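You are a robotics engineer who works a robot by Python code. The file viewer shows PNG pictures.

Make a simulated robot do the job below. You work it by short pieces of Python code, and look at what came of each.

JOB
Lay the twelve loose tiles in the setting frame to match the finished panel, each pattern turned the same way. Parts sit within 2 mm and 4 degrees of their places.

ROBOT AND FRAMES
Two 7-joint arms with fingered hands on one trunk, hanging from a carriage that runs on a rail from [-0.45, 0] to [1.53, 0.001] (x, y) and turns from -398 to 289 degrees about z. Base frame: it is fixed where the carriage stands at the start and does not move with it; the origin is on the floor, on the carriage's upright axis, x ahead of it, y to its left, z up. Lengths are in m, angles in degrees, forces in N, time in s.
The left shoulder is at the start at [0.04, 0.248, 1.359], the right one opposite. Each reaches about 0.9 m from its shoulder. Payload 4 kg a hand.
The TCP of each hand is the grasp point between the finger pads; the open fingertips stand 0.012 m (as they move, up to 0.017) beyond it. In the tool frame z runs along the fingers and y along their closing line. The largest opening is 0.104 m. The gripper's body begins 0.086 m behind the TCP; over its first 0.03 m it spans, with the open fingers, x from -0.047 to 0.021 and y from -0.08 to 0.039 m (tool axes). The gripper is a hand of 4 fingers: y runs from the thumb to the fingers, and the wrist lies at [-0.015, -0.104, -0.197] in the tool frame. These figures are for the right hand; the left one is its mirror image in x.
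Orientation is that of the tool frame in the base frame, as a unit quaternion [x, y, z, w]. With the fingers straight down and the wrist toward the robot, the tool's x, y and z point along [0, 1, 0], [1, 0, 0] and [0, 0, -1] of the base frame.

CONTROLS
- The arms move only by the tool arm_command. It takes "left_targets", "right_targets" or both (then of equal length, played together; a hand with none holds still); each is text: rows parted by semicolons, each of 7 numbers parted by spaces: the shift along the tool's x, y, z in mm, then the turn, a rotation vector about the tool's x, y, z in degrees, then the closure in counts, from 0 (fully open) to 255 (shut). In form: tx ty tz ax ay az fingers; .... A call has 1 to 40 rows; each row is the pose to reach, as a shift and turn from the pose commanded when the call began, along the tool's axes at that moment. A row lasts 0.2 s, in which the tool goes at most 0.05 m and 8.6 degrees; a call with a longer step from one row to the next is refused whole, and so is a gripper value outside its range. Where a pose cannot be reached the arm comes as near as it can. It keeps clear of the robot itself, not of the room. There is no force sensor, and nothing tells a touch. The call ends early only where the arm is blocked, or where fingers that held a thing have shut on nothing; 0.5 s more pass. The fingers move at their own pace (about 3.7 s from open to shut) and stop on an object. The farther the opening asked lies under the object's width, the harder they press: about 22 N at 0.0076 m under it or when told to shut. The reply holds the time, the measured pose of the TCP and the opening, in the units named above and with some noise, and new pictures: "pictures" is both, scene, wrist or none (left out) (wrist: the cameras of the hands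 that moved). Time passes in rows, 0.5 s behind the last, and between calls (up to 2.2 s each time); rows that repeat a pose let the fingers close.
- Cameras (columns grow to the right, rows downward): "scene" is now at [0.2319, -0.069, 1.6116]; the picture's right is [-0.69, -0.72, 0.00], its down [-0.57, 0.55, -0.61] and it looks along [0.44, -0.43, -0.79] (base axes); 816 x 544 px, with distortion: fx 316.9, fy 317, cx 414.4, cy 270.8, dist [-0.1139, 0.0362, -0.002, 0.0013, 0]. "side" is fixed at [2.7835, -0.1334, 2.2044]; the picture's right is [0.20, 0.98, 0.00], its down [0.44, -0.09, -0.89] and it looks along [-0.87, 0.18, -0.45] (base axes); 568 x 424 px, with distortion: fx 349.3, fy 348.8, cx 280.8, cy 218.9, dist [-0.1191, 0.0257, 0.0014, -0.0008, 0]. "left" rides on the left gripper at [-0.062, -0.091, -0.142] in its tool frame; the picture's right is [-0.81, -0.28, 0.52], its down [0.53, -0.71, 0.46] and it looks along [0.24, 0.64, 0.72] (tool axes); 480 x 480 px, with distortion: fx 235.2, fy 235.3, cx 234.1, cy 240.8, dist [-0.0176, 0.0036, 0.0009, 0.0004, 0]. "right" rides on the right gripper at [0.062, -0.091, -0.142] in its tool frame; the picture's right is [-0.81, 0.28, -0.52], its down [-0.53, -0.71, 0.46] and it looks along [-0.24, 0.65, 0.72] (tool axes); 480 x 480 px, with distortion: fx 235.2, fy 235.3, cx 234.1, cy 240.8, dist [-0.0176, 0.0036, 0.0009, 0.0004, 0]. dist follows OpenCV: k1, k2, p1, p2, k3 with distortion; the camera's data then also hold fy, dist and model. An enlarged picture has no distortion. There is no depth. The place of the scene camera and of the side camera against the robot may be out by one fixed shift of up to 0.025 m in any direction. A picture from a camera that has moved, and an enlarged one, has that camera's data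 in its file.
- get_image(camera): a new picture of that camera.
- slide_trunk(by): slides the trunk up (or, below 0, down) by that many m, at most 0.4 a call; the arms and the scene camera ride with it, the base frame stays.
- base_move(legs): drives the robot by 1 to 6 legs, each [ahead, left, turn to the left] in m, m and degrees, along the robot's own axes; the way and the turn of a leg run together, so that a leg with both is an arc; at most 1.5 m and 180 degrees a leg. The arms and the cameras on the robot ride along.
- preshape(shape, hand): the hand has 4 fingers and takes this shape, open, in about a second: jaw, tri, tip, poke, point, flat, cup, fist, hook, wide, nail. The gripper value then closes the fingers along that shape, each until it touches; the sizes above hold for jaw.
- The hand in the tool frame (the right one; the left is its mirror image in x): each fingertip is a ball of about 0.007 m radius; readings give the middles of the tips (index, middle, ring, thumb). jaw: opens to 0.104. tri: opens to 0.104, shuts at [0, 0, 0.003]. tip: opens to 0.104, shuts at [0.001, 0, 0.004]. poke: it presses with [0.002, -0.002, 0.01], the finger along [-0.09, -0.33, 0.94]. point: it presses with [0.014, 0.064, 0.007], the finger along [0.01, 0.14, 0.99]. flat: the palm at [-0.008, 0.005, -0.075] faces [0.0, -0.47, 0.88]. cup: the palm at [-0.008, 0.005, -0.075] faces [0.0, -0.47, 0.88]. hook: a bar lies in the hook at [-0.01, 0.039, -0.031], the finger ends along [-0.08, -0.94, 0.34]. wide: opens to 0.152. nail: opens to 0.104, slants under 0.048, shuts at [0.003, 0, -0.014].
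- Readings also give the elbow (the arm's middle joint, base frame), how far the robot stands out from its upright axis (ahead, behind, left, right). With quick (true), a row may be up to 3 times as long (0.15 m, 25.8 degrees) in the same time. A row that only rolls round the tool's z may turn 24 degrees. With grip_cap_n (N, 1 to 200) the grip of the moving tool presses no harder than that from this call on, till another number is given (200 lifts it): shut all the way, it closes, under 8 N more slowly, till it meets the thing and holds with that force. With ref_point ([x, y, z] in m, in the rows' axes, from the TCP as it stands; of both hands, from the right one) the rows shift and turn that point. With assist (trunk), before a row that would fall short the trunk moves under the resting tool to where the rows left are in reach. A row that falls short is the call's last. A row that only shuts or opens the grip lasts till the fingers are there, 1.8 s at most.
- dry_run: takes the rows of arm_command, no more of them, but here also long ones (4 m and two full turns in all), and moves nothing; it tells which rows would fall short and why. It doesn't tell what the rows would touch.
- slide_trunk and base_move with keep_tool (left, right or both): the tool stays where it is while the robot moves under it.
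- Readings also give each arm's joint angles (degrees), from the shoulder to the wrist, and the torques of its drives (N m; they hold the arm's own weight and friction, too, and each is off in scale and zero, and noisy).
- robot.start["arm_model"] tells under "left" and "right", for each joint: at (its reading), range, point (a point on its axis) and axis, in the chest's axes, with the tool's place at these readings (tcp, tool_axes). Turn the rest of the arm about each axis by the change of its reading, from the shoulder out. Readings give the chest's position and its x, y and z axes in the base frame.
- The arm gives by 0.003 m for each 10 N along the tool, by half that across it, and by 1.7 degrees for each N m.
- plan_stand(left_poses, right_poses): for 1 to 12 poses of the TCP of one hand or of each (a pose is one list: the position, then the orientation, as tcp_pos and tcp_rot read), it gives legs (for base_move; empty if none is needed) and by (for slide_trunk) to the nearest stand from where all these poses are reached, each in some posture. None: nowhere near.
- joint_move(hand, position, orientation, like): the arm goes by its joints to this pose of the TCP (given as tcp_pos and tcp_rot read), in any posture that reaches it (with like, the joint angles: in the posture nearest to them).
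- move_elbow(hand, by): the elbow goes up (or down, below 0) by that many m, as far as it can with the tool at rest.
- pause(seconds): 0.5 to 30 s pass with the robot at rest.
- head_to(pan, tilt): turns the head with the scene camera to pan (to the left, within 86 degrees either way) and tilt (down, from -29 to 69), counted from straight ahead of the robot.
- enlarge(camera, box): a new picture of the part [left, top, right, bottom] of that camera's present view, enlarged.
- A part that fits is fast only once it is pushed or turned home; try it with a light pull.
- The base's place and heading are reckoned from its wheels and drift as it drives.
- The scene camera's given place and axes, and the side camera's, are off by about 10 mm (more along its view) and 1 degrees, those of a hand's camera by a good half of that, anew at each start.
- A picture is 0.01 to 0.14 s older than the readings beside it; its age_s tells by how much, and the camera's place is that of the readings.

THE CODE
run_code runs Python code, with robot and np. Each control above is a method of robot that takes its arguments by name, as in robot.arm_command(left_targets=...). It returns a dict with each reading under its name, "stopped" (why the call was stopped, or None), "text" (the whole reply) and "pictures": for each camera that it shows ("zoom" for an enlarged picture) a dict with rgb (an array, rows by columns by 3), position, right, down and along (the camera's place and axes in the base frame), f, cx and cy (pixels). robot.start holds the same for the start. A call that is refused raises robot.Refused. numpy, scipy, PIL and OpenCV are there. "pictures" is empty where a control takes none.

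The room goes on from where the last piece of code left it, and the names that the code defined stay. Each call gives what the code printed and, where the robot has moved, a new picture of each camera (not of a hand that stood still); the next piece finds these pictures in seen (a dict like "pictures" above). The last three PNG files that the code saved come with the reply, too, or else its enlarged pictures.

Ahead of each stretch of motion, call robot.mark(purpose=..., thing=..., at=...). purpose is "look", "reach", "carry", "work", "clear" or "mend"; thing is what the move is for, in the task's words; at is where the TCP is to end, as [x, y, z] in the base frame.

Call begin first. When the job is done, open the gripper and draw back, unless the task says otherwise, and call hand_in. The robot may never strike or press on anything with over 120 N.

Request:
begin()

```text
The code runs in /workdir/runs/start0.
clock: 0.0
left_tcp_pos: [0.5278, -0.0617, 1.1422]
left_tcp_rot: [0.708, 0.707, -0.001, 0.0]
left_grip_width: 0.1034
left_shape: jaw
left_fingertips: [[-0.0067, 0.0585, 0.003], [0.0111, 0.0596, 0.0042], [0.0279, 0.0602, -0.0004], [-0.0003, -0.0583, 0.0013]]
left_joint angles: [60.6, 8.6, -63.6, 99.5, 25.4, -101.9, 66.6]
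left_joint torques: [11.39, -0.29, 8.05, 4.59, -0.86, 0.36, -0.05]
left_elbow: [0.3314, 0.2724, 1.2082]
right_tcp_pos: [0.3632, -0.4417, 1.1572]
right_tcp_rot: [0.707, 0.707, 0.001, 0.0]
right_grip_width: 0.1039
right_shape: jaw
right_fingertips: [[0.006, 0.0584, 0.0026], [-0.0113, 0.0589, 0.0046], [-0.0284, 0.0586, 0.0002], [0.0007, -0.0601, 0.0016]]
right_joint angles: [7.9, 146.7, -41.6, 137.8, 65.6, -2.2, 63.1]
right_joint torques: [5.48, 9.8, 3.14, -4.8, -0.01, 0.38, 0.1]
right_elbow: [0.0301, -0.4454, 1.6177]
trunk travel left (down, up): [-0.641, 0.122]
robot x, y, heading: [0.0019, 0.0038, 0.3]
stands out: [0.604, 0.094, 0.334, 0.528]
chest position: [0.0005, -0.0006, 1.3581]
chest axes: [[1.0, 0.0, 0.0], [0.0, 1.0, 0.0], [0.0, 0.0, 1.0]]
head pan, tilt: [-43.8, 52.1]
at 0 s; pictures: scene, right, left, side
```

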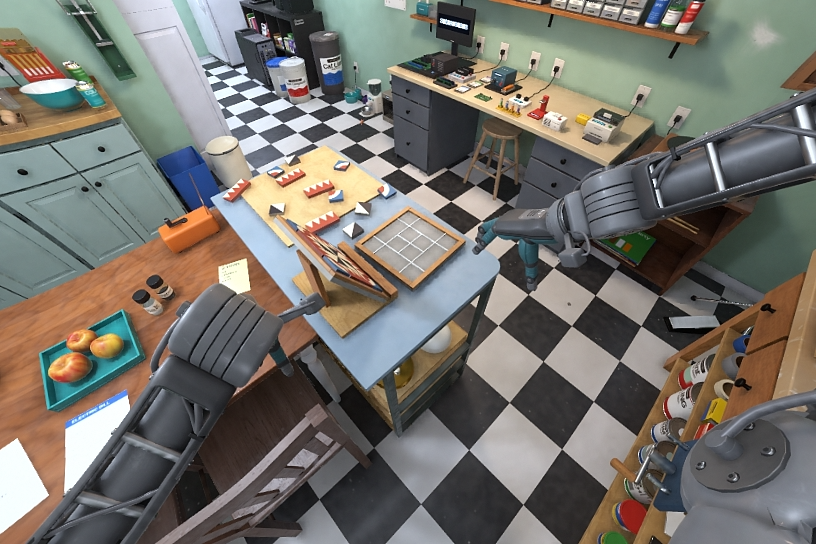

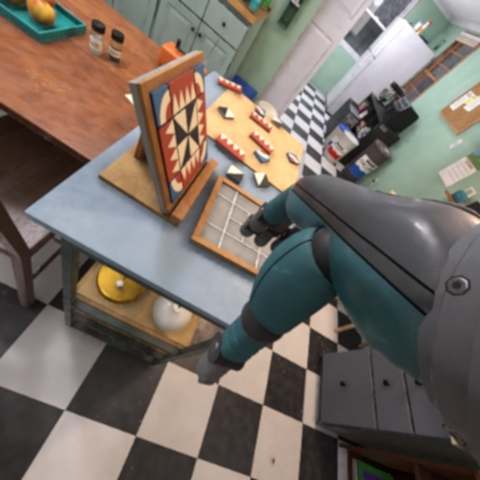

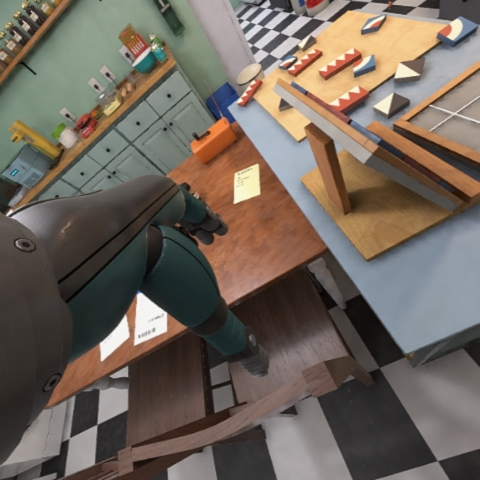

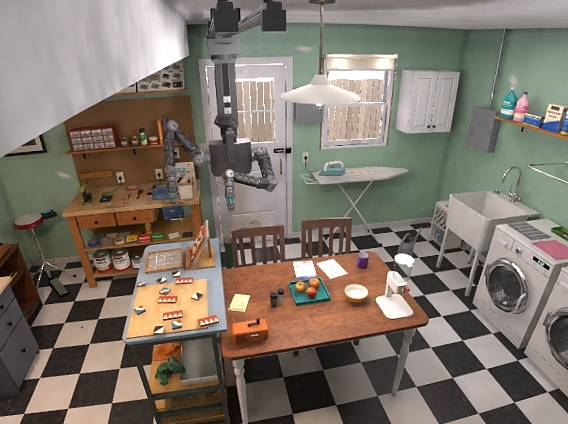

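```python
print(robot.start.keys())
print(robot.start['arm_model'])
for k,v in robot.start['pictures'].items():
    print(k, {a:b for a,b in v.items() if a!='rgb'})
r=robot.enlarge(camera='scene', box=[200,120,500,340])
print({a:b for a,b in r['pictures']['zoom'].items() if a!='rgb'}, r['pictures']['zoom']['rgb'].shape)
r2=robot.enlarge(camera='right', box=[110,40,310,240])
r3=robot.enlarge(camera='side', box=[110,210,250,350])
print(r3['text'])
```

```text
dict_keys(['stopped', 'text', 'clock', 'left_tcp_pos', 'left_tcp_rot', 'left_grip_width', 'left_shape', 'left_fingertips', 'left_joint angles', 'left_joint torques', 'left_elbow', 'right_tcp_pos', 'right_tcp_rot', 'right_grip_width', 'right_shape', 'right_fingertips', 'right_joint angles', 'right_joint torques', 'right_elbow', 'trunk travel left (down, up)', 'robot x, y, heading', 'stands out', 'chest position', 'chest axes', 'head pan, tilt', 'pictures', 'arm_model'])
{'left': {'at': [60.64, 8.55, -63.62, 99.52, 25.42, -101.86, 66.62], 'range': [[-66.0, 170.0], [-23.0, 147.0], [-147.0, 147.0], [2.0, 144.0], [-164.0, 164.0], [-115.0, 115.0], [-172.0, 172.0]], 'point': [[0.04, 0.1765, 0.0], [0.04, 0.2483, 0.0], [0.1239, 0.2627, -0.0472], [0.3299, 0.2693, -0.1474], [0.3788, 0.1682, -0.1157], [0.4234, -0.0465, -0.0207], [0.4565, -0.0465, -0.0646]], 'axis': [[0.0, -1.0, 0.0], [0.4903, 0.0, 0.8716], [-0.8619, -0.1487, 0.4848], [-0.3817, -0.4394, -0.8132], [-0.1868, 0.8983, -0.3977], [-0.7332, -0.3969, -0.5521], [-0.6015, -0.0002, 0.7989]], 'slides': [False, False, False, False, False, False, False], 'tcp': [0.5278, -0.0615, -0.218], 'tool_axes': [[-0.0001, 1.0, 0.0001], [1.0, 0.0001, -0.0004], [-0.0004, 0.0001, -1.0]]}, 'right': {'at': [7.86, 146.67, -41.6, 137.83, 65.61, -2.21, 63.07], 'range': [[-66.0, 170.0], [-23.0, 147.0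], [-147.0, 147.0], [2.0, 144.0], [-164.0, 164.0], [-115.0, 115.0], [-172.0, 172.0]], 'point': [[0.04, -0.1765, 0.0], [0.04, -0.2483, 0.0], [0.0289, -0.3018, 0.0806], [0.0272, -0.4436, 0.2606], [0.1121, -0.4637, 0.1832], [0.2593, -0.4554, -0.005], [0.2924, -0.4554, -0.0489]], 'axis': [[0.0, -1.0, 0.0], [-0.9906, 0.0, -0.1368], [-0.1143, -0.5494, 0.8277], [0.6015, 0.6248, 0.4978], [0.6155, 0.0347, -0.7874], [0.7122, -0.4525, 0.5368], [0.6021, 0.0004, -0.7985]], 'slides': [False, False, False, False, False, False, False], 'tcp': [0.3638, -0.4403, -0.2022], 'tool_axes': [[-0.0006, 1.0, 0.0], [1.0, 0.0006, 0.0003], [0.0003, 0.0, -1.0]]}}
scene {'position': array([ 0.2319, -0.069 ,  1.6116]), 'right': array([-0.6923, -0.7216,  0.    ]), 'down': array([-0.5692,  0.5461, -0.6146]), 'along': array([ 0.4435, -0.4255, -0.7888]), 'f': 316.9, 'cx': 414.4, 'cy': 270.8, 'fy': 317.0, 'dist': array([-0.1139,  0.0362, -0.002 ,  0.0013,  0.    ]), 'model': 'radial', 'age_s': 0.028}
right {'position': array([ 0.2732, -0.3786,  1.2968]), 'right': array([ 0.2758, -0.8109,  0.5161]), 'down': array([-0.7131, -0.5326, -0.4558]), 'along': array([ 0.6445, -0.2422, -0.7252]), 'f': 235.2, 'cx': 234.1, 'cy': 240.8, 'fy': 235.3, 'dist': array([-0.0176,  0.0036,  0.0009,  0.0004,  0.    ]), 'model': 'radial', 'age_s': 0.027}
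left {'position': array([ 0.437 , -0.1247,  1.2826]), 'right': array([-0.2765, -0.81  , -0.5172]), 'down': array([-0.7137,  0.5334, -0.4539]), 'along': array([ 0.6435,  0.2437, -0.7256]), 'f': 235.2, 'cx': 234.1, 'cy': 240.8, 'fy': 235.3, 'dist': array([-0.0176,  0.0036,  0.0009,  0.0004,  0.    ]), 'model': 'radial', 'age_s': 0.046}
side {'position': array([ 2.7835, -0.1334,  2.2044]), 'right': array([0.1968, 0.9804, 0.    ]), 'down': array([ 0.4445, -0.0892, -0.8913]), 'along': array([-0.8739,  0.1754, -0.4534]), 'f': 349.3, 'cx': 280.8, 'cy': 218.9, 'fy': 348.8, 'dist': array([-0.1191,  0.0257,  0.0014, -0.0008,  0.    ]), 'model': 'radial', 'age_s': 0.061}
{'position': array([ 0.2319, -0.069 ,  1.6116]), 'right': array([-0.6923, -0.7216,  0.    ]), 'down': array([-0.5692,  0.5461, -0.6146]), 'along': array([ 0.4435, -0.4255, -0.7888]), 'f': 731.7, 'cx': 571.8, 'cy': 371.7, 'age_s': 0.028} (542, 816, 3)
2.88 times; it has an f, cx and cy of its own
at 0 s; pictures: 002_zoom.png, 003_zoom.png, 004_zoom.png
```

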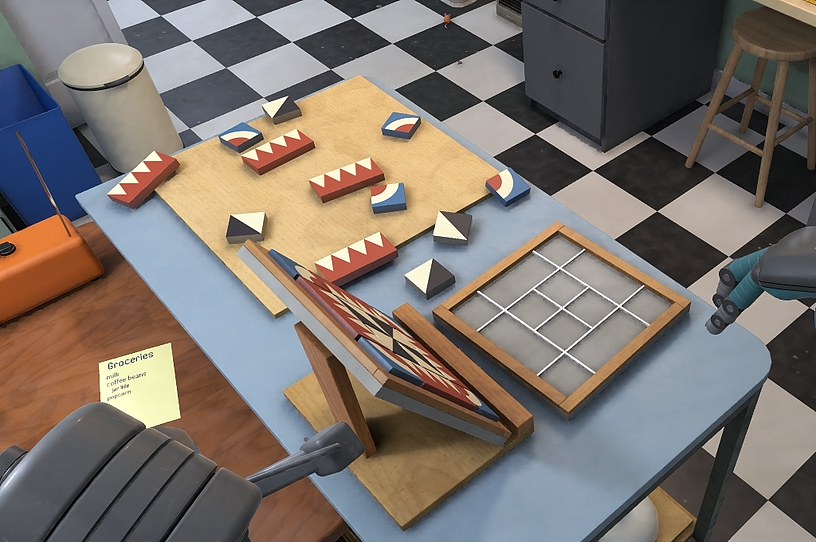

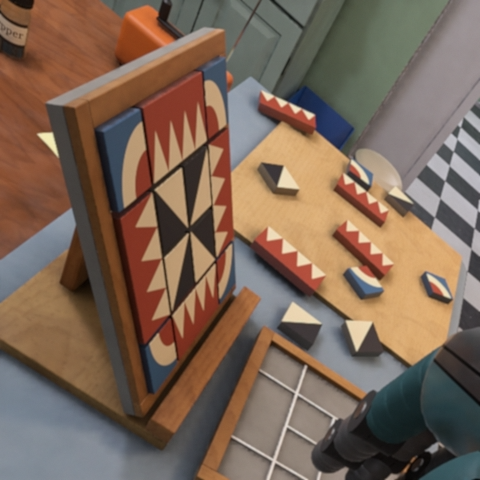

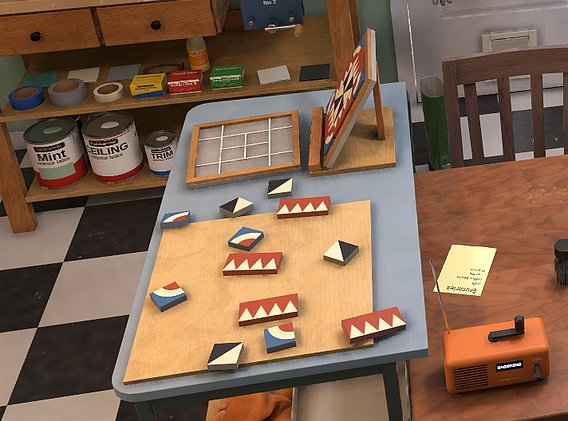

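```python
import cv2, pickle, os
from PIL import Image
from scipy.spatial.transform import Rotation as Rot
np.set_printoptions(precision=4, suppress=True, linewidth=160)
Z={}
def zoom(cam, box, name=None):
    r=robot.enlarge(camera=cam, box=[float(b) for b in box]); p=r['pictures']['zoom']
    if name: Z[name]=p
    return p
def save(img,name):
    Image.fromarray(np.asarray(img).astype(np.uint8)).save(name)
def Kof(p): return np.array([[p['f'],0,p['cx']],[0,p.get('fy',p['f']),p['cy']],[0,0,1.]])
def Rof(p):
    R=np.array([p['right'],p['down'],p['along']],float)
    u,s,vt=np.linalg.svd(R); return u@vt
def ray(p,uv):
    uv=np.atleast_2d(np.array(uv,float))
    d=p.get('dist')
    if d is None: d=np.zeros(5)
    n=cv2.undistortPoints(uv.reshape(-1,1,2),Kof(p),np.array(d,float)).reshape(-1,2)
    v=np.c_[n,np.ones(len(n))]@Rof(p)
    return v/np.linalg.norm(v,axis=1,keepdims=True)
def onz(p,uv,z):
    v=ray(p,uv); o=np.array(p['position'])
    t=(z-o[2])/v[:,2]
    return o+v*t[:,None]
def proj(p,X):
    X=np.atleast_2d(np.array(X,float))
    c=(X-np.array(p['position']))@Rof(p).T
    d=p.get('dist')
    if d is None: d=np.zeros(5)
    uv,_=cv2.projectPoints(c.reshape(-1,1,3),np.zeros(3),np.zeros(3),Kof(p),np.array(d,float))
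    return uv.reshape(-1,2)
def tri(obs):
    A=np.zeros((3,3));b=np.zeros(3)
    for p,uv in obs:
        v=ray(p,uv)[0];M=np.eye(3)-np.outer(v,v);A+=M;b+=M@np.array(p['position'])
    X=np.linalg.solve(A,b)
    return X,[np.round(proj(p,X)[0]-uv,1) for p,uv in obs]
a=zoom('scene',[340,195,480,295],'s_frame')
b=zoom('side',[135,240,225,285],'d_frame')
c=zoom('right',[125,45,215,225],'r_panel')
```

```text
at 0 s; pictures: 005_zoom.png, 006_zoom.png, 007_zoom.png
```

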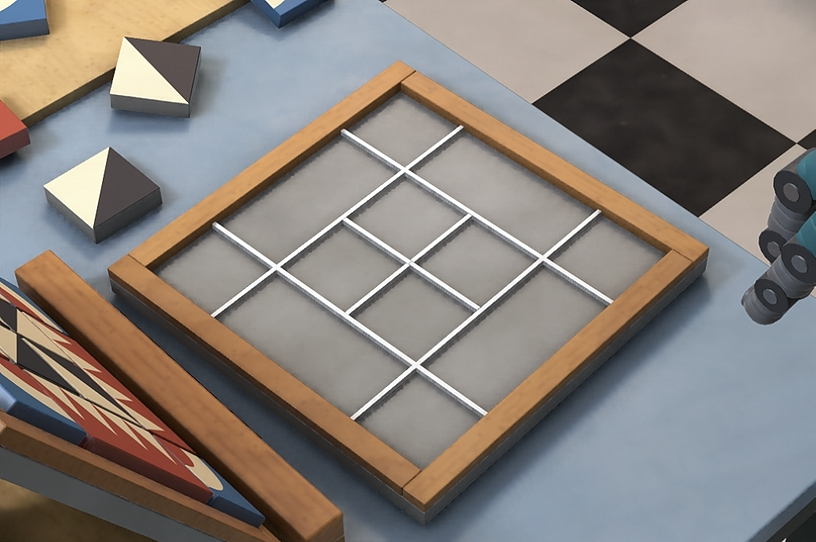

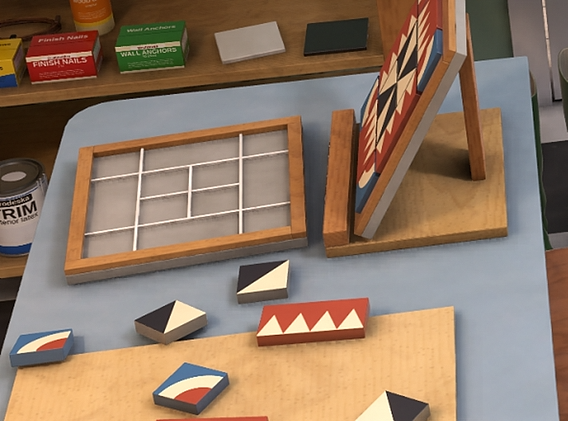

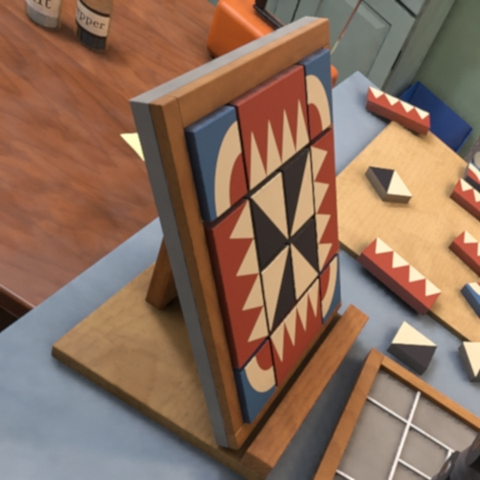

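```python
S=Z['s_frame'];D=Z['d_frame']
for n,s,d in [('hx ly',(403,60),(64,270)),('lx ly',(708,249),(79,147)),('lx hy',(424,510),(302,116)),('hx hy',(108,269),(307,237)),('ctr',(410,263),(190,191))]:
    print(n,tri([(S,s),(D,d)]))
P=Z['r_panel']
src=np.float32([[193,134],[330,50],[338,298],[248,422]])
H=cv2.getPerspectiveTransform(src,np.float32([[50,50],[650,50],[650,650],[50,650]]))
save(cv2.warpPerspective(P['rgb'],H,(700,700),flags=cv2.INTER_CUBIC),'panel.png')
a=zoom('scene',[215,140,355,235],'s_tiles1')
b=zoom('scene',[275,155,415,250],'s_tiles2')
save(a['rgb'],'a.png');save(b['rgb'],'b.png')
```

```text
hx ly (array([ 0.8445, -0.6324,  0.9044]), [array([ 1.6, -1.7]), array([1.3, 0.6])])
lx ly (array([ 0.6051, -0.6485,  0.9053]), [array([ 4.5, -4.6]), array([3. , 1.5])])
lx hy (array([ 0.5859, -0.4055,  0.9063]), [array([ 4. , -3.7]), array([2.3, 0.7])])
hx hy (array([ 0.8306, -0.39  ,  0.9032]), [array([ 1.2, -1.1]), array([0.9, 0.2])])
ctr (array([ 0.7164, -0.5186,  0.9027]), [array([ 3.2, -3.1]), array([2.2, 0.8])])
at 0 s; pictures: panel.png, a.png, b.png
```

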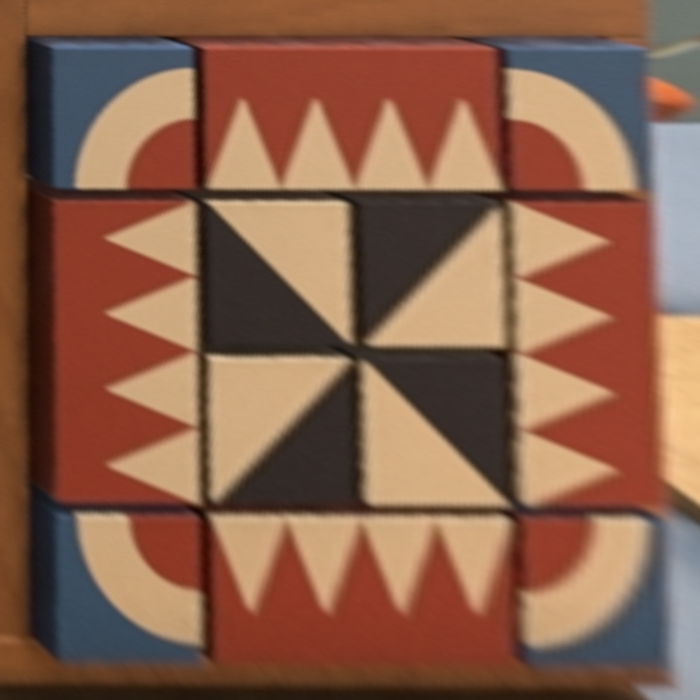

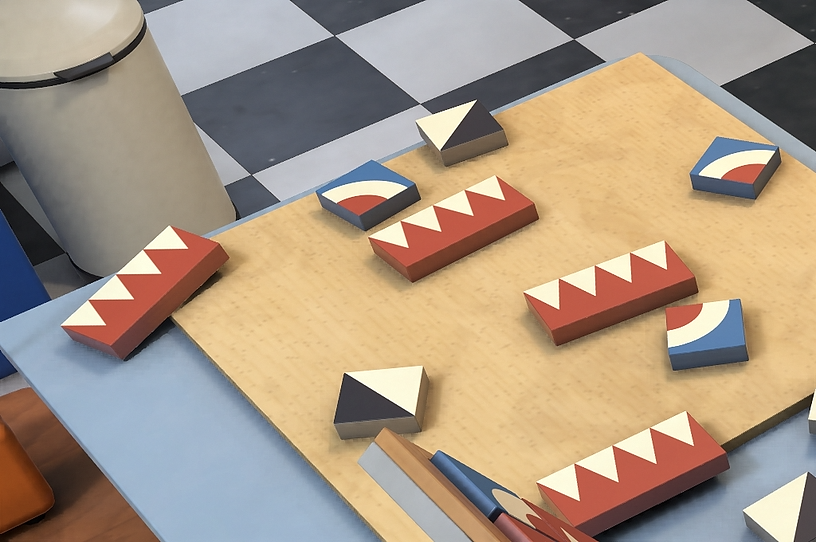

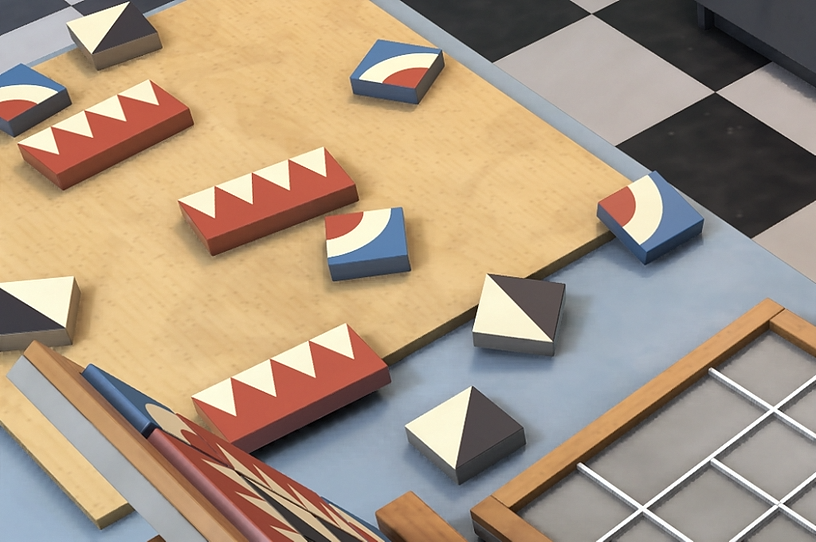

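```python
a=zoom('side',[125,272,225,347],'d_tiles')
b=zoom('side',[170,215,250,275],'d_easel')
c=zoom('scene',[250,205,450,340],'s_easel')
def up(img,k): return cv2.resize(img,None,fx=k,fy=k,interpolation=cv2.INTER_CUBIC)
save(up(a['rgb'],2),'a.png');save(up(b['rgb'],2),'b.png');save(c['rgb'],'c.png')
```

```text
at 0 s; pictures: a.png, b.png, c.png
```

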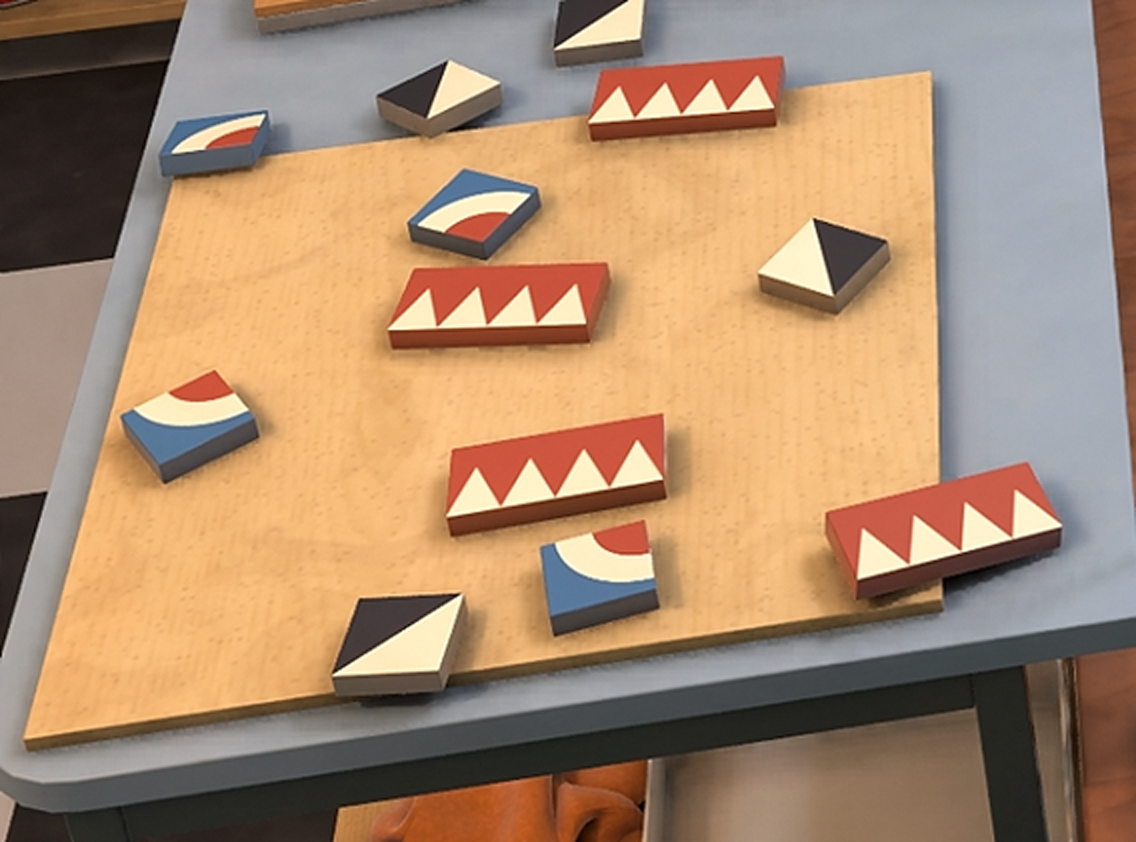

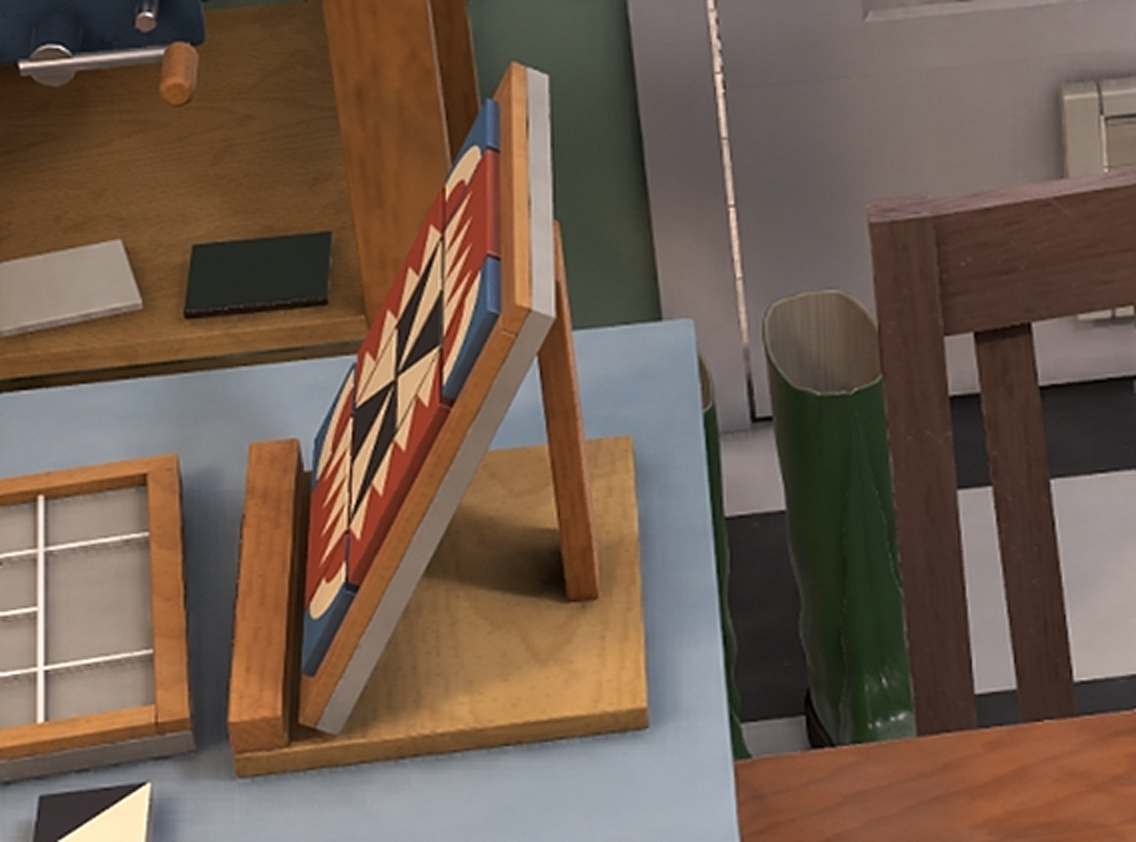

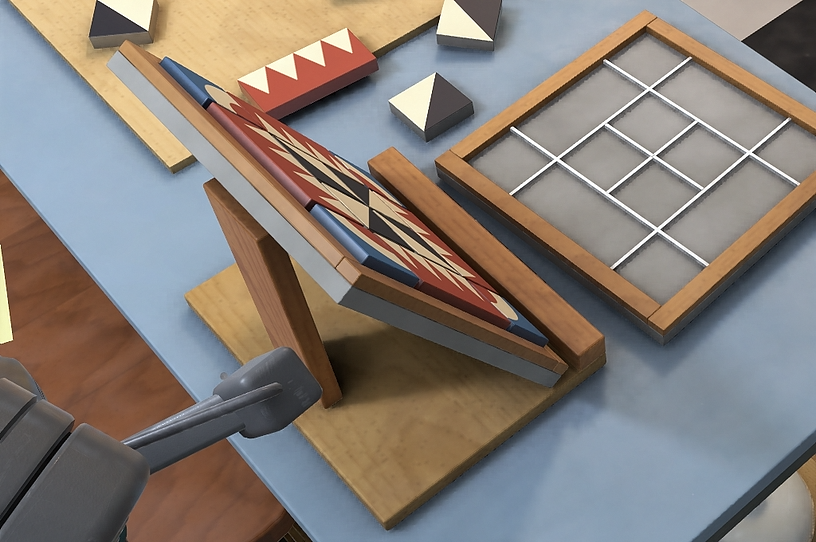

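```python
a=zoom('scene',[460,190,620,300],'s_hand')
b=zoom('side',[150,100,290,220],'d_robot')
c=zoom('right',[150,190,350,390],'r_hand')
save(a['rgb'],'a.png');save(up(b['rgb'],2),'b.png');save(up(c['rgb'],1.5),'c.png')
```

```text
at 0 s; pictures: a.png, b.png, c.png
```

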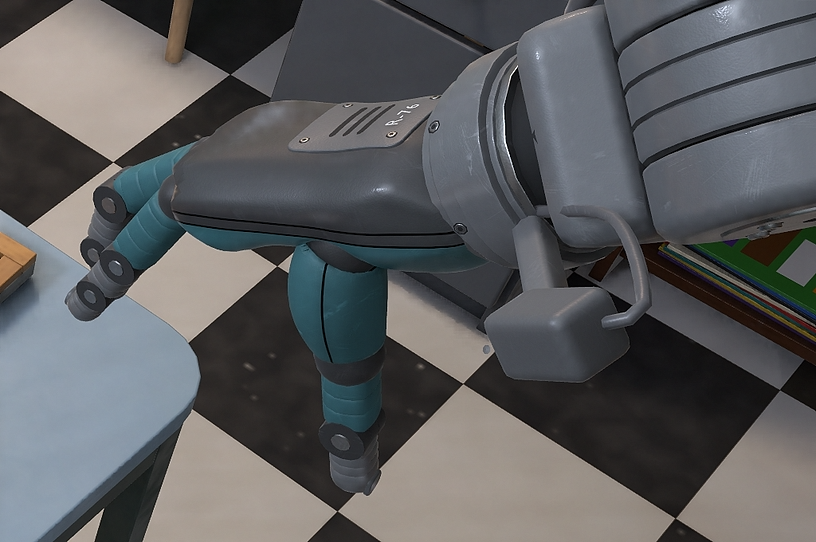

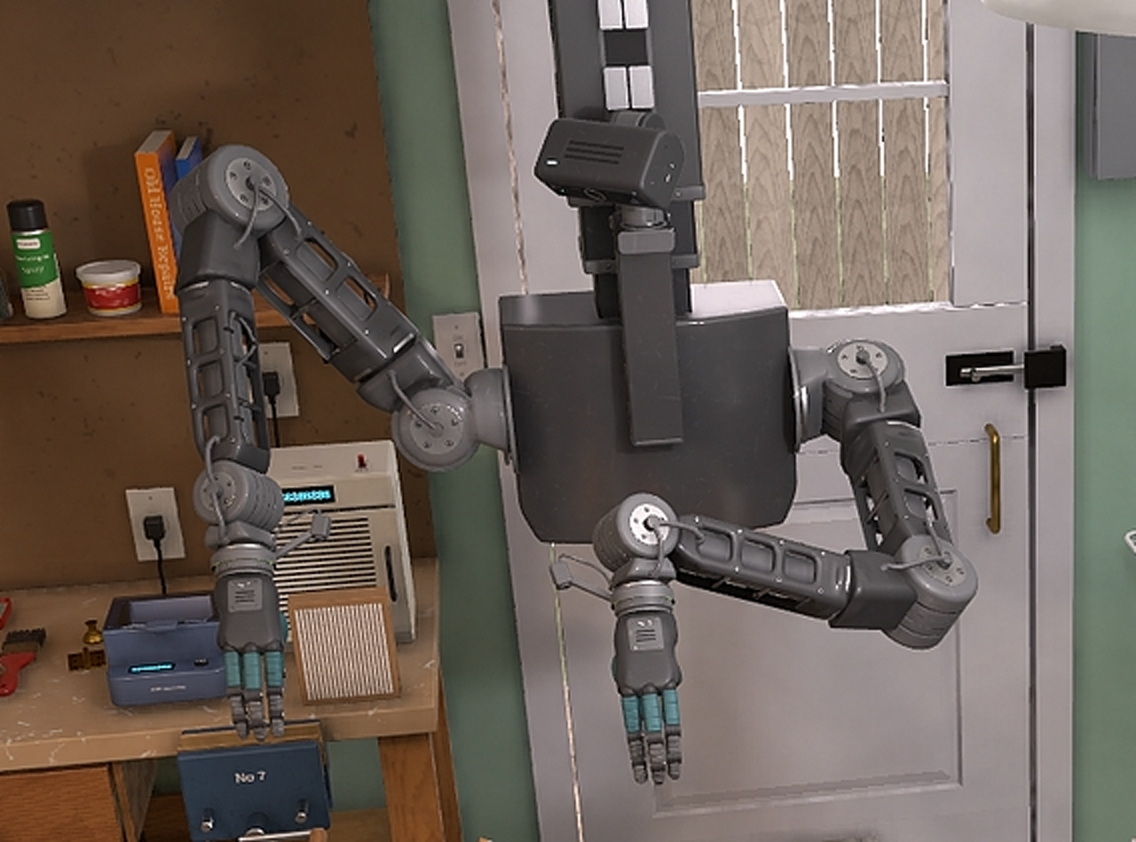

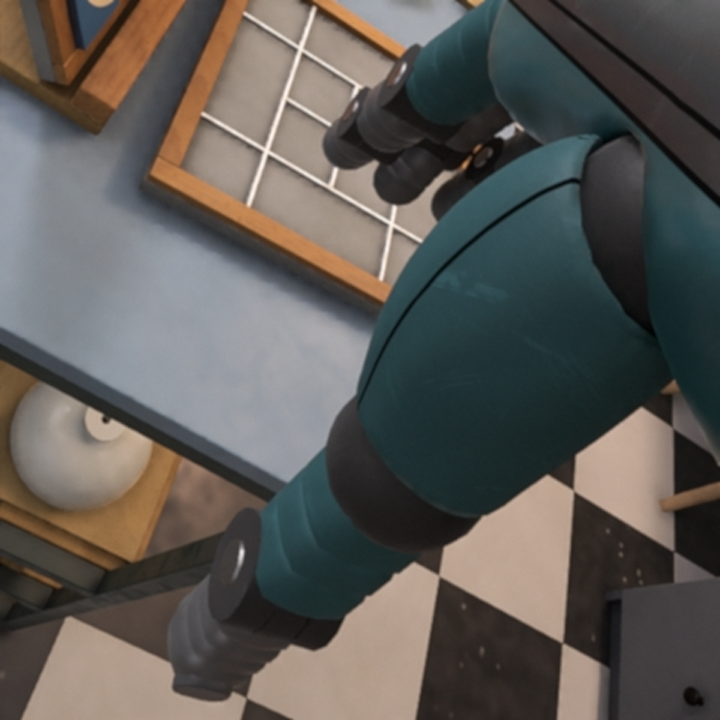

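```python
sc={'K1':('s_tiles1',[(506,130),(477,99),(416,122),(442,152)]),
'B1':('s_tiles1',[(360,217),(417,184),(373,160),(317,193)]),
'R1':('s_tiles1',[(170,226),(61,325),(112,346),(219,241)]),
'R2':('s_tiles1',[(497,175),(368,237),(408,267),(536,204)]),
'R3':('s_tiles1',[(666,240),(524,291),(552,332),(696,277)]),
'R4':('s_tiles1',[(686,410),(537,481),(577,527),(728,453)]),
'B2':('s_tiles1',[(754,184),(780,146),(717,137),(690,175)]),
'B3':('s_tiles1',[(666,306),(669,352),(746,345),(741,299)]),
'K2':('s_tiles1',[(333,423),(415,416),(423,365),(344,372)]),
'B4':('s_tiles2',[(597,204),(645,252),(703,218),(654,171)]),
'K3':('s_tiles2',[(566,283),(486,274),(472,332),(554,342)]),
'K4':('s_tiles2',[(524,427),(471,386),(405,427),(457,470)])}
sd={'K1':[(358,597),(332,675),(440,673),(462,593)],'B1':[(645,520),(540,546),(551,614),(655,587)],
'R1':[(857,581),(1062,526),(1029,462),(826,511)],'R2':[(448,516),(665,479),(663,414),(452,449)],
'R3':[(388,329),(587,323),(607,263),(412,268)],'R4':[(589,123),(775,108),(783,56),(600,70)],
'B2':[(215,370),(121,415),(160,465),(254,418)],'B3':[(484,242),(538,188),(464,169),(408,223)],
'B4':[(251,144),(268,111),(177,120),(159,155)],'K2':[(888,240),(814,218),(758,272),(834,295)],
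'K3':[(376,96),(427,119),(501,83),(449,60)]}
sd={k:('d_tiles',(np.array(v)+.5)/2-.5) for k,v in sd.items()}
sd['K4']=('d_frame',np.array([(240,265),(236,293),(286,287),(289,260)],float))
T0={}
def mkT(R,t):
    T=np.eye(4);T[:3,:3]=R;T[:3,3]=t;return T
def yawof(T): return np.degrees(np.arctan2(T[1,0],T[0,0]))
for k in sorted(sc):
    C=np.array([tri([(Z[sc[k][0]],sc[k][1][i]),(Z[sd[k][0]],sd[k][1][i])])[0] for i in range(4)])
    ex=(C[1]-C[0]+C[2]-C[3])/2;ey=(C[3]-C[0]+C[2]-C[1])/2
    n=np.cross(ex,ey);n/=np.linalg.norm(n)
    R=np.c_[ex/np.linalg.norm(ex),ey/np.linalg.norm(ey),n];u,s,vt=np.linalg.svd(R)
    T0[k]=mkT(u@vt,C.mean(0))
    print(k,C.mean(0),'size %.1f %.1f'%(np.linalg.norm(ex)*1e3,np.linalg.norm(ey)*1e3),'yaw %.1f'%yawof(T0[k]),'n',n)
h=lambda p:(np.array(p)+.5)/2-.5
print('easel top hx front',tri([(Z['s_easel'],(127,40)),(Z['d_easel'],h((516,306)))]))
print('easel top hx back',tri([(Z['s_easel'],(107,64)),(Z['d_easel'],h((555,318)))]))
print('easel top lx front',tri([(Z['s_easel'],(362,267)),(Z['d_easel'],h((513,62)))]))
print('easel top lx back',tri([(Z['s_easel'],(338,303)),(Z['d_easel'],h((548,74)))]))
print('ledge hx',tri([(Z['s_easel'],(393,147)),(Z['d_easel'],h((228,722)))]))
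print('ledge lx',tri([(Z['s_easel'],(605,336)),(Z['d_easel'],h((249,444)))]))
print('board hx hy',tri([(Z['s_tiles1'],(640,53)),(Z['d_tiles'],h((25,739)))]))
print('board lx hy',tri([(Z['s_easel'],(171,166)),(Z['d_tiles'],h((931,71)))]))
```

```text
B1 [ 1.359  -0.4001  0.9065] size 49.2 48.4 yaw -80.2 n [-0.0051  0.0017  1.    ]
B2 [ 1.2081 -0.6122  0.9048] size 49.2 49.3 yaw -58.2 n [0.0066 0.0004 1.    ]
B3 [ 1.0643 -0.4856  0.9072] size 48.7 49.6 yaw 148.0 n [-0.0072 -0.0311  0.9995]
B4 [ 0.9632 -0.6364  0.9024] size 48.4 49.2 yaw 180.0 n [-0.2394  0.0067  0.9709]
K1 [ 1.3851 -0.4899  0.9055] size 50.3 49.1 yaw -7.3 n [0.0048 0.0146 0.9999]
K2 [ 1.1482 -0.2963  0.9094] size 48.9 49.1 yaw -125.1 n [-0.0077 -0.0153  0.9999]
K3 [ 0.9466 -0.5162  0.9029] size 49.5 49.5 yaw 42.6 n [-0.1368 -0.0099  0.9905]
K4 [ 0.8894 -0.4305  0.8997] size 49.0 49.0 yaw 0.7 n [0.0008 0.0079 1.    ]
R1 [ 1.3613 -0.2358  0.9084] size 103.3 49.1 yaw 108.5 n [0.0122 0.1542 0.988 ]
R2 [ 1.2823 -0.425   0.9067] size 103.2 49.0 yaw 93.0 n [-0.0082 -0.0109  0.9999]
R3 [ 1.1447 -0.4649  0.9069] size 103.4 48.9 yaw 80.8 n [-0.0119 -0.0061  0.9999]
R4 [ 0.9817 -0.3752  0.9086] size 102.9 50.0 yaw 85.9 n [-0.0066 -0.0101  0.9999]
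easel top hx front (array([ 0.8488, -0.2198,  1.1219]), [array([ 2.8, -1.9]), array([2.2, 0.3])])
easel top hx back (array([ 0.8484, -0.2034,  1.1137]), [array([ 2.8, -1.9]), array([2.2, 0.2])])
easel top lx front (array([ 0.6102, -0.2197,  1.1252]), [array([ 2. , -1.6]), array([1.3, 0.2])])
easel top lx back (array([ 0.6074, -0.2023,  1.1153]), [array([ 4.4, -3.3]), array([2.8, 0.3])])
ledge hx (array([ 0.8513, -0.3695,  0.9189]), [array([ 2.2, -1.9]), array([2.4, 0.5])])
ledge lx (array([ 0.6054, -0.3691,  0.9205]), [array([ 2.9, -2.6]), array([2.6, 0.7])])
board hx hy (array([ 1.4029, -0.6558,  0.8898]), [array([ 1.4, -1.5]), array([1.8, 0.6])])
board lx hy (array([ 0.975 , -0.2394,  0.8967]), [array([ 0.9, -0.6]), array([0.7, 0. ])])
at 0 s; pictures: none, as the robot has not moved
```

```python
from scipy.optimize import least_squares
AM=robot.start['arm_model']
def rodr(a,th):
    K=np.array([[0,-a[2],a[1]],[a[2],0,-a[0]],[-a[1],a[0],0]])
    return np.eye(3)+np.sin(th)*K+(1-np.cos(th))*K@K
class Arm:
    def __init__(s,h):
        m=AM[h];s.at=np.array(m['at']);s.rng=np.array(m['range']);s.p=np.array(m['point']);s.a=np.array(m['axis']);s.a/=np.linalg.norm(s.a,axis=1,keepdims=True)
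        s.tcp=np.array(m['tcp']);R=np.array(m['tool_axes']).T;u,_,vt=np.linalg.svd(R);s.R=u@vt
    def fk(s,q):
        R=np.eye(3);t=np.zeros(3);P=[];A=[]
        for i in range(7):
            P.append(R@s.p[i]+t);A.append(R@s.a[i])
            Ri=rodr(s.a[i],np.radians(q[i]-s.at[i]));ti=s.p[i]-Ri@s.p[i]
            t=R@ti+t;R=R@Ri
        return mkT(R@s.R,R@s.tcp+t),np.array(P),np.array(A)
    def ik(s,T,q0,it=30,ns=0.0):
        q=np.array(q0,float);mid=s.rng.mean(1);half=(s.rng[:,1]-s.rng[:,0])/2
        for k in range(it):
            F,P,A=s.fk(q)
            e=np.r_[T[:3,3]-F[:3,3],0.3*cv2.Rodrigues(T[:3,:3]@F[:3,:3].T)[0].ravel()]
            if np.linalg.norm(e)<1e-4 and (ns==0 or k>it-6): break
            J=np.r_[np.cross(A,F[:3,3]-P).T,0.3*A.T]
            Ji=J.T@np.linalg.inv(J@J.T+1e-4*np.eye(6))
            dq=Ji@e
            if ns and k<it-6:
                u=(q-mid)/half
                dq+=(np.eye(7)-Ji@J)@(-ns*u**3)
            m=np.abs(dq).max()
            if m>0.3: dq*=0.3/m
            q=np.clip(q+np.degrees(dq),s.rng[:,0],s.rng[:,1])
        F,P,A=s.fk(q)
        e=np.r_[T[:3,3]-F[:3,3],0.3*cv2.Rodrigues(T[:3,:3]@F[:3,:3].T)[0].ravel()]
        return q,np.linalg.norm(e),P
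LA=Arm('left');RA=Arm('right')
F,P,A=LA.fk(np.zeros(7));print(F);print(P);print(A)
def Rz(d): return Rot.from_euler('z',d,degrees=True).as_matrix()
RD=np.array([[0,1,0],[1,0,0],[0,0,-1.]]).T
def toolT(p,psi): return mkT(Rz(psi)@RD,p)
def chestT(x,hd,z): return mkT(Rz(hd),[x,0,z])
inv=np.linalg.inv
import time
t0=time.time()
pts={'c--':(0.64,-0.605),'c-+':(0.63,-0.444),'c++':(0.79,-0.433),'c+-':(0.80,-0.594),'B4':(0.963,-0.636),'R4':(0.98,-0.375),'R3':(1.145,-0.465),'K1':(1.385,-0.49),'R1':(1.36,-0.236)}
for st in [(0.75,-90,1.42),(0.78,-110,1.44)]:
    C=inv(chestT(*st));print(st)
    for k,p in pts.items():
        q0,e,_=LA.ik(C@toolT([*p,0.91],-90),[30,50,-40,70,0,-20,60],it=80,ns=0.5)
        out={}
        for sgn in (1,-1):
            q=q0.copy()
            for d in range(0,181,15):
                q,e,P=LA.ik(C@toolT([*p,0.91],-90+sgn*d),q,it=20,ns=0.5)
                mg=np.minimum(q-LA.rng[:,0],LA.rng[:,1]-q)
                if d%45==0: out[-90+sgn*d]='%3d(j%d,e%.2f)'%(mg.min(),mg.argmin()+1,P[3,2]+st[2]) if e<1e-3 else '     --      '
        print(k,' '.join('%d:%s'%(a,out[a]) for a in sorted(out)))
print(time.time()-t0)
```

```text
[[ 0.0002  0.7987 -0.6018  0.0046]
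 [ 1.     -0.0002  0.      0.2332]
 [-0.0001 -0.6018 -0.7987 -0.8964]
 [ 0.      0.      0.      1.    ]]
[[ 0.04    0.1765  0.    ]
 [ 0.04    0.2483  0.    ]
 [ 0.04    0.2482 -0.0973]
 [ 0.0707  0.2483 -0.3244]
 [ 0.0399  0.2483 -0.437 ]
 [ 0.0399  0.2482 -0.676 ]
 [ 0.0399  0.2482 -0.731 ]]
[[ 0.     -1.      0.    ]
 [ 1.      0.      0.    ]
 [-0.0001 -0.      1.    ]
 [-0.     -1.      0.0001]
 [-0.      0.0001  1.    ]
 [-0.0001 -1.      0.0001]
 [-0.      0.      1.    ]]
(0.75, -90, 1.42)
c-- -270:     --       -225:     --       -180:     --       -135: 18(j2,e1.21) -90: 10(j2,e1.21) -45:     --       0:     --       45:     --       90:     --      
c-+ -270:     --       -225: 14(j2,e1.22) -180: 30(j2,e1.17) -135: 32(j2,e1.15) -90: 20(j2,e1.12) -45:  2(j2,e1.16) 0:     --       45:     --       90:     --      
c++ -270: 18(j6,e1.23) -225: 35(j6,e1.20) -180: 53(j2,e1.17) -135: 41(j4,e1.16) -90: 40(j4,e1.11) -45: 19(j2,e1.10) 0:  4(j2,e1.13) 45:     --       90:     --      
c+- -270:     --       -225:     --       -180: 30(j2,e1.22) -135: 42(j2,e1.19) -90: 36(j2,e1.16) -45: 20(j2,e1.17) 0:     --       45:     --       90:     --      
B4 -270:     --       -225:     --       -180:     --       -135: 50(j2,e1.20) -90: 50(j2,e1.18) -45: 35(j2,e1.17) 0: 17(j2,e1.24) 45:     --       90:     --      
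R4 -270: 21(j6,e1.25) -225: 34(j6,e1.23) -180: 42(j4,e1.23) -135: 29(j4,e1.27) -90: 23(j4,e1.22) -45: 27(j4,e1.11) 0: 13(j6,e1.10) 45:     --       90:     --      
R3 -270:  6(j7,e1.27) -225: 20(j6,e1.25) -180: 37(j6,e1.22) -135: 56(j4,e1.26) -90: 42(j4,e1.28) -45: 41(j4,e1.19) 0: 22(j6,e1.10) 45:  9(j2,e1.14) 90:  7(j2,e1.23)
K1 -270:     --       -225:     --       -180:     --       -135:     --       -90: 58(j4,e1.19) -45: 61(j2,e1.17) 0: 40(j6,e1.15) 45: 23(j4,e1.23) 90:     --      
R1 -270:     --       -225:     --       -180:     --       -135:     --       -90:     --       -45: 27(j7,e1.44) 0: 24(j7,e1.41) 45: 11(j7,e1.37) 90:     --      
(0.78, -110, 1.44)
c-- -270:     --       -225:     --       -180: 33(j2,e1.22) -135: 41(j2,e1.20) -90: 30(j2,e1.18) -45: 11(j2,e1.24) 0:     --       45:     --       90:     --      
c-+ -270: 20(j2,e1.25) -225: 38(j2,e1.20) -180: 48(j2,e1.18) -135: 44(j2,e1.16) -90: 28(j2,e1.13) -45: 10(j2,e1.15) 0:  0(j2,e1.20) 45:     --       90:     --      
c++ -270: 25(j6,e1.24) -225: 44(j6,e1.21) -180: 42(j4,e1.23) -135: 32(j4,e1.21) -90: 33(j4,e1.14) -45: 21(j6,e1.11) 0:  4(j6,e1.13) 45:     --       90:     --      
c+- -270:     --       -225: 30(j6,e1.24) -180: 55(j2,e1.21) -135: 58(j4,e1.21) -90: 49(j2,e1.16) -45: 26(j6,e1.14) 0: 13(j2,e1.19) 45:     --       90:     --      
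B4 -270:     --       -225:     --       -180: 45(j6,e1.22) -135: 65(j4,e1.26) -90: 55(j4,e1.21) -45: 34(j6,e1.15) 0: 20(j2,e1.16) 45: 17(j4,e1.26) 90:     --      
R4 -270: 30(j6,e1.28) -225: 42(j4,e1.29) -180: 33(j4,e1.36) -135: 23(j4,e1.37) -90: 18(j4,e1.31) -45: 21(j4,e1.17) 0: 13(j6,e1.13) 45:  0(j2,e1.14) 90:     --      
R3 -270:     --       -225:     --       -180:     --       -135:     --       -90: 34(j4,e1.41) -45: 31(j4,e1.35) 0: 14(j6,e1.18) 45:  7(j2,e1.15) 90: 12(j2,e1.24)
K1 -270:     --       -225:     --       -180:     --       -135:     --       -90:     --       -45: 37(j7,e1.42) 0: 39(j7,e1.38) 45: 29(j7,e1.31) 90:     --      
R1 -270:     --       -225:     --       -180:     --       -135:     --       -90:     --       -45:     --       0:     --       45:     --       90:     --      
3.384497880935669
at 0 s; pictures: none, as the robot has not moved
```

```python
import itertools
Fz,Pz,Az=RA.fk(np.zeros(7));print(Fz,Az)
R0L=LA.fk(np.zeros(7))[0][:3,:3]
WL=R0L.T@(np.array([0.04,0.2482,-0.676])-LA.fk(np.zeros(7))[0][:3,3]);print(WL)
def vR(ax,th):
    c,s=np.cos(th),np.sin(th);o=np.ones_like(c);z=0*o
    M={'x':[[o,z,z],[z,c,-s],[z,s,c]],'y':[[c,z,s],[z,o,z],[-s,z,c]],'z':[[c,-s,z],[s,c,z],[z,z,o]]}[ax]
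    return np.moveaxis(np.array(M),(0,1),(-2,-1))
MY=np.diag([1,-1,1.]);MX=np.diag([-1,1,1.])
SW=np.radians(np.arange(-40,200,5.))
def aik(hand,T,sw=SW):
    # T in chest frame; returns q[branch,sw,7], elbow[sw], wrist (chest frame); swivel 0 = elbow down, 90 = outward
    R=T[:3,:3];p=T[:3,3]
    if hand=='right': R=MY@R@MX;p=MY@p
    S=np.array([0.04,0.2483,0]);W=p+R@WL;d=W-S;L=np.linalg.norm(d)
    a=np.array([0.0307,0,-0.3244]);b=np.array([-0.0307,0,-0.3516]);la,lb=np.linalg.norm(a),np.linalg.norm(b)
    c=(L*L-la*la-lb*lb)/(2*la*lb)
    if abs(c)>=1: return None
    q4=np.arccos(c)+np.arctan2(.0307,.3244)+np.arctan2(.0307,.3516)
    R4=vR('y',-np.array(q4));w0=a+R4@b;u0=w0/np.linalg.norm(w0);v0=a-(a@u0)*u0;v0/=np.linalg.norm(v0)
    B0=np.c_[u0,v0,np.cross(u0,v0)]
    u=d/L;dn=np.array([0,0,-1.]);dn=dn-(dn@u)*u;dn/=np.linalg.norm(dn);ot=np.cross(u,dn)
    v=np.cos(sw)[:,None]*dn+np.sin(sw)[:,None]*ot
    B=np.stack([np.tile(u,(len(sw),1)),v,np.cross(u,v)],-1)
    R3=B@B0.T
    zc=R3[:,:,2]
    qs=[]
    for sb in (0,1):
        q2=np.arcsin(np.clip(-zc[:,1],-1,1))
        if sb: q2=np.pi-q2
        sg=np.sign(np.cos(q2))
        q1=np.arctan2(-zc[:,0]*sg,zc[:,2]*sg)
        M=np.swapaxes(vR('y',-q1)@vR('x',q2),1,2)@R3;q3=np.arctan2(M[:,1,0],M[:,0,0])
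        Rw=np.swapaxes(R3@R4,1,2)@R@R0L.T
        for wb in (1,-1):
            q6=wb*np.arccos(np.clip(Rw[:,2,2],-1,1))
            q5=np.arctan2(-wb*Rw[:,1,2],-wb*Rw[:,0,2])
            M=np.swapaxes(vR('z',q5)@vR('y',-q6),1,2)@Rw;q7=np.arctan2(M[:,1,0],M[:,0,0])
            qs.append(np.degrees(np.c_[q1,q2,q3,q4+0*q1,q5,q6,q7]))
    E=S+R3@a
    if hand=='right': E=E@MY;W=MY@W;S=MY@S
    return np.array(qs),E,W,S
r=aik('left',LA.fk(LA.at)[0]);i=np.argmin(np.abs(r[0]-LA.at).sum(-1));print(r[0].reshape(-1,7)[i],LA.at,divmod(i,len(SW)))
r=aik('right',RA.fk(RA.at)[0]);i=np.argmin(np.abs(r[0]-RA.at).sum(-1));print(r[0].reshape(-1,7)[i],RA.at,divmod(i,len(SW)))
EAS=np.array([[x,-0.345+t*0.125-0.008,0.915+t*0.21] for x in np.linspace(0.607,0.85,7) for t in np.linspace(0.3,1,5)]+[[x,-0.203,1.115] for x in np.linspace(0.607,0.85,7)])
def segd(A,B,Pts):
    A=np.atleast_2d(A)[:,None];B=np.atleast_2d(B)[:,None];d=B-A
    t=np.clip(((Pts-A)*d).sum(-1)/(d*d).sum(-1),0,1)
    return np.linalg.norm(A+t[...,None]*d-Pts,axis=-1).min(-1)
def score(hand,C,T,full=False):
    r=aik(hand,inv(C)@T)
    if r is None: return None if full else -99
    q,E,W,S=r;rng=LA.rng
    m=np.minimum(q-rng[:,0],rng[:,1]-q);m[...,3]=np.minimum(m[...,3]+8,q[...,3]-20);m=m.min(-1)
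    f=lambda X:X@C[:3,:3].T+C[:3,3]
    cl=np.minimum(segd(f(E),f(W),EAS),segd(f(E),f(S),EAS))-0.055
    s=np.minimum(m,cl[None]*600)
    if full: return q,m,cl,f(E)
    return s.max()
FC=np.array([0.7164,-0.5186]);FY=3.8;PI=0.0538
def cellpose(kind,i):
    a=FY+90*i
    if kind=='B': o=np.array([1.5,1.5,0])*PI;y=a
    if kind=='R': o=np.array([0,1.5,0])*PI;y=a
    if kind=='K': o=np.array([-.5,.5,0])*PI;y=a
    return FC+(Rz(a)@o)[:2],y
wrap=lambda a:(a+180)%360-180
def evalstand(hand,st,verbose=False):
    C=chestT(*st);worst=99;res={}
    for kind in 'RBK':
        gs=[90,270] if kind=='R' else [0,90,180,270]
        ps={(j,g):score(hand,C,toolT(T0[kind+str(j+1)][:3,3]+[0,0,.007],yawof(T0[kind+str(j+1)])+g)) for j in range(4) for g in gs}
        cs={(i,g):score(hand,C,toolT([*cellpose(kind,i)[0],0.92],cellpose(kind,i)[1]+g)) for i in range(4) for g in gs}
        M=np.array([[max(min(ps[j,g],cs[i,g]) for g in gs) for i in range(4)] for j in range(4)])
        best=max(itertools.permutations(range(4)),key=lambda p:sorted(M[j,p[j]] for j in range(4)))
        res[kind]=min(M[j,best[j]] for j in range(4))
        if verbose:
            for j in range(4): print(kind+str(j+1),{int(wrap(yawof(T0[kind+str(j+1)])+g)):int(ps[j,g]) for g in gs})
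            for i in range(4): print('cell',kind,i,cellpose(kind,i)[0],{int(wrap(cellpose(kind,i)[1]+g)):int(cs[i,g]) for g in gs})
        if res[kind]<0 and not verbose: return res[kind]
    return min(res.values())
t0=time.time();out=[]
for hand,hds in (('left',(-90,-110,-130,-150)),('right',(-90,-70,-50,-30,-10))):
    for hd in hds:
        for sx in (0.85,0.9,0.95,1.0,1.05):
            for z in (1.40,1.46):
                x=sx-(Rz(hd)@[0.04,0.248 if hand=='left' else -0.248,0])[0]
                out.append((round(evalstand(hand,(x,hd,z)),1),hand,round(x,3),hd,z,sx))
print(time.time()-t0)
for o in sorted(out,reverse=True)[:25]: print(o)
```

```text
[[ 0.0001  0.7987 -0.6017  0.0047]
 [ 1.     -0.0001  0.     -0.2333]
 [-0.0001 -0.6017 -0.7987 -0.8964]
 [ 0.      0.      0.      1.    ]] [[ 0.     -1.      0.    ]
 [-1.      0.     -0.    ]
 [ 0.0001 -0.0001 -1.    ]
 [ 0.     -1.      0.0001]
 [ 0.      0.     -1.    ]
 [-0.0001 -1.      0.    ]
 [ 0.0001 -0.     -1.    ]]
[ 0.015  -0.1044 -0.1973]
[  61.0177    8.7219  -63.9927   99.4804   25.836  -101.6736   66.9637] [  60.64    8.55  -63.62   99.52   25.42 -101.86   66.62] (np.int64(1), np.int64(19))
[  7.9767 146.5863 -41.6028 137.8045  67.7698  -2.3256  60.8848] [  7.86 146.67 -41.6  137.83  65.61  -2.21  63.07] (np.int64(3), np.int64(38))
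8.124298334121704
(np.float64(35.0), 'left', np.float64(0.731), -110, 1.46, 0.95)
(np.float64(33.0), 'left', np.float64(0.731), -110, 1.4, 0.95)
(np.float64(31.7), 'left', np.float64(0.781), -110, 1.4, 1.0)
(np.float64(30.9), 'right', np.float64(0.939), -30, 1.46, 0.85)
(np.float64(28.2), 'left', np.float64(0.831), -110, 1.4, 1.05)
(np.float64(28.0), 'right', np.float64(1.014), -50, 1.46, 0.85)
(np.float64(27.5), 'right', np.float64(0.989), -30, 1.46, 0.9)
(np.float64(27.4), 'right', np.float64(0.939), -30, 1.4, 0.85)
(np.float64(27.3), 'right', np.float64(1.064), -50, 1.46, 0.9)
(np.float64(27.1), 'right', np.float64(1.164), -50, 1.46, 1.0)
(np.float64(27.0), 'right', np.float64(0.989), -30, 1.4, 0.9)
(np.float64(26.0), 'right', np.float64(1.114), -50, 1.46, 0.95)
(np.float64(25.8), 'left', np.float64(0.681), -110, 1.4, 0.9)
(np.float64(25.6), 'left', np.float64(0.681), -110, 1.46, 0.9)
(np.float64(24.9), 'right', np.float64(1.114), -50, 1.4, 0.95)
(np.float64(24.8), 'right', np.float64(1.219), -70, 1.46, 1.0)
(np.float64(24.8), 'left', np.float64(0.702), -90, 1.4, 0.95)
(np.float64(24.4), 'left', np.float64(0.781), -110, 1.46, 1.0)
(np.float64(24.0), 'right', np.float64(1.269), -70, 1.46, 1.05)
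(np.float64(24.0), 'right', np.float64(1.164), -50, 1.4, 1.0)
(np.float64(23.9), 'right', np.float64(1.014), -50, 1.4, 0.85)
(np.float64(23.9), 'left', np.float64(0.831), -110, 1.46, 1.05)
(np.float64(23.7), 'right', np.float64(1.214), -50, 1.4, 1.05)
(np.float64(23.1), 'right', np.float64(1.064), -50, 1.4, 0.9)
(np.float64(23.0), 'left', np.float64(0.631), -110, 1.4, 0.85)
at 0 s; pictures: none, as the robot has not moved
```

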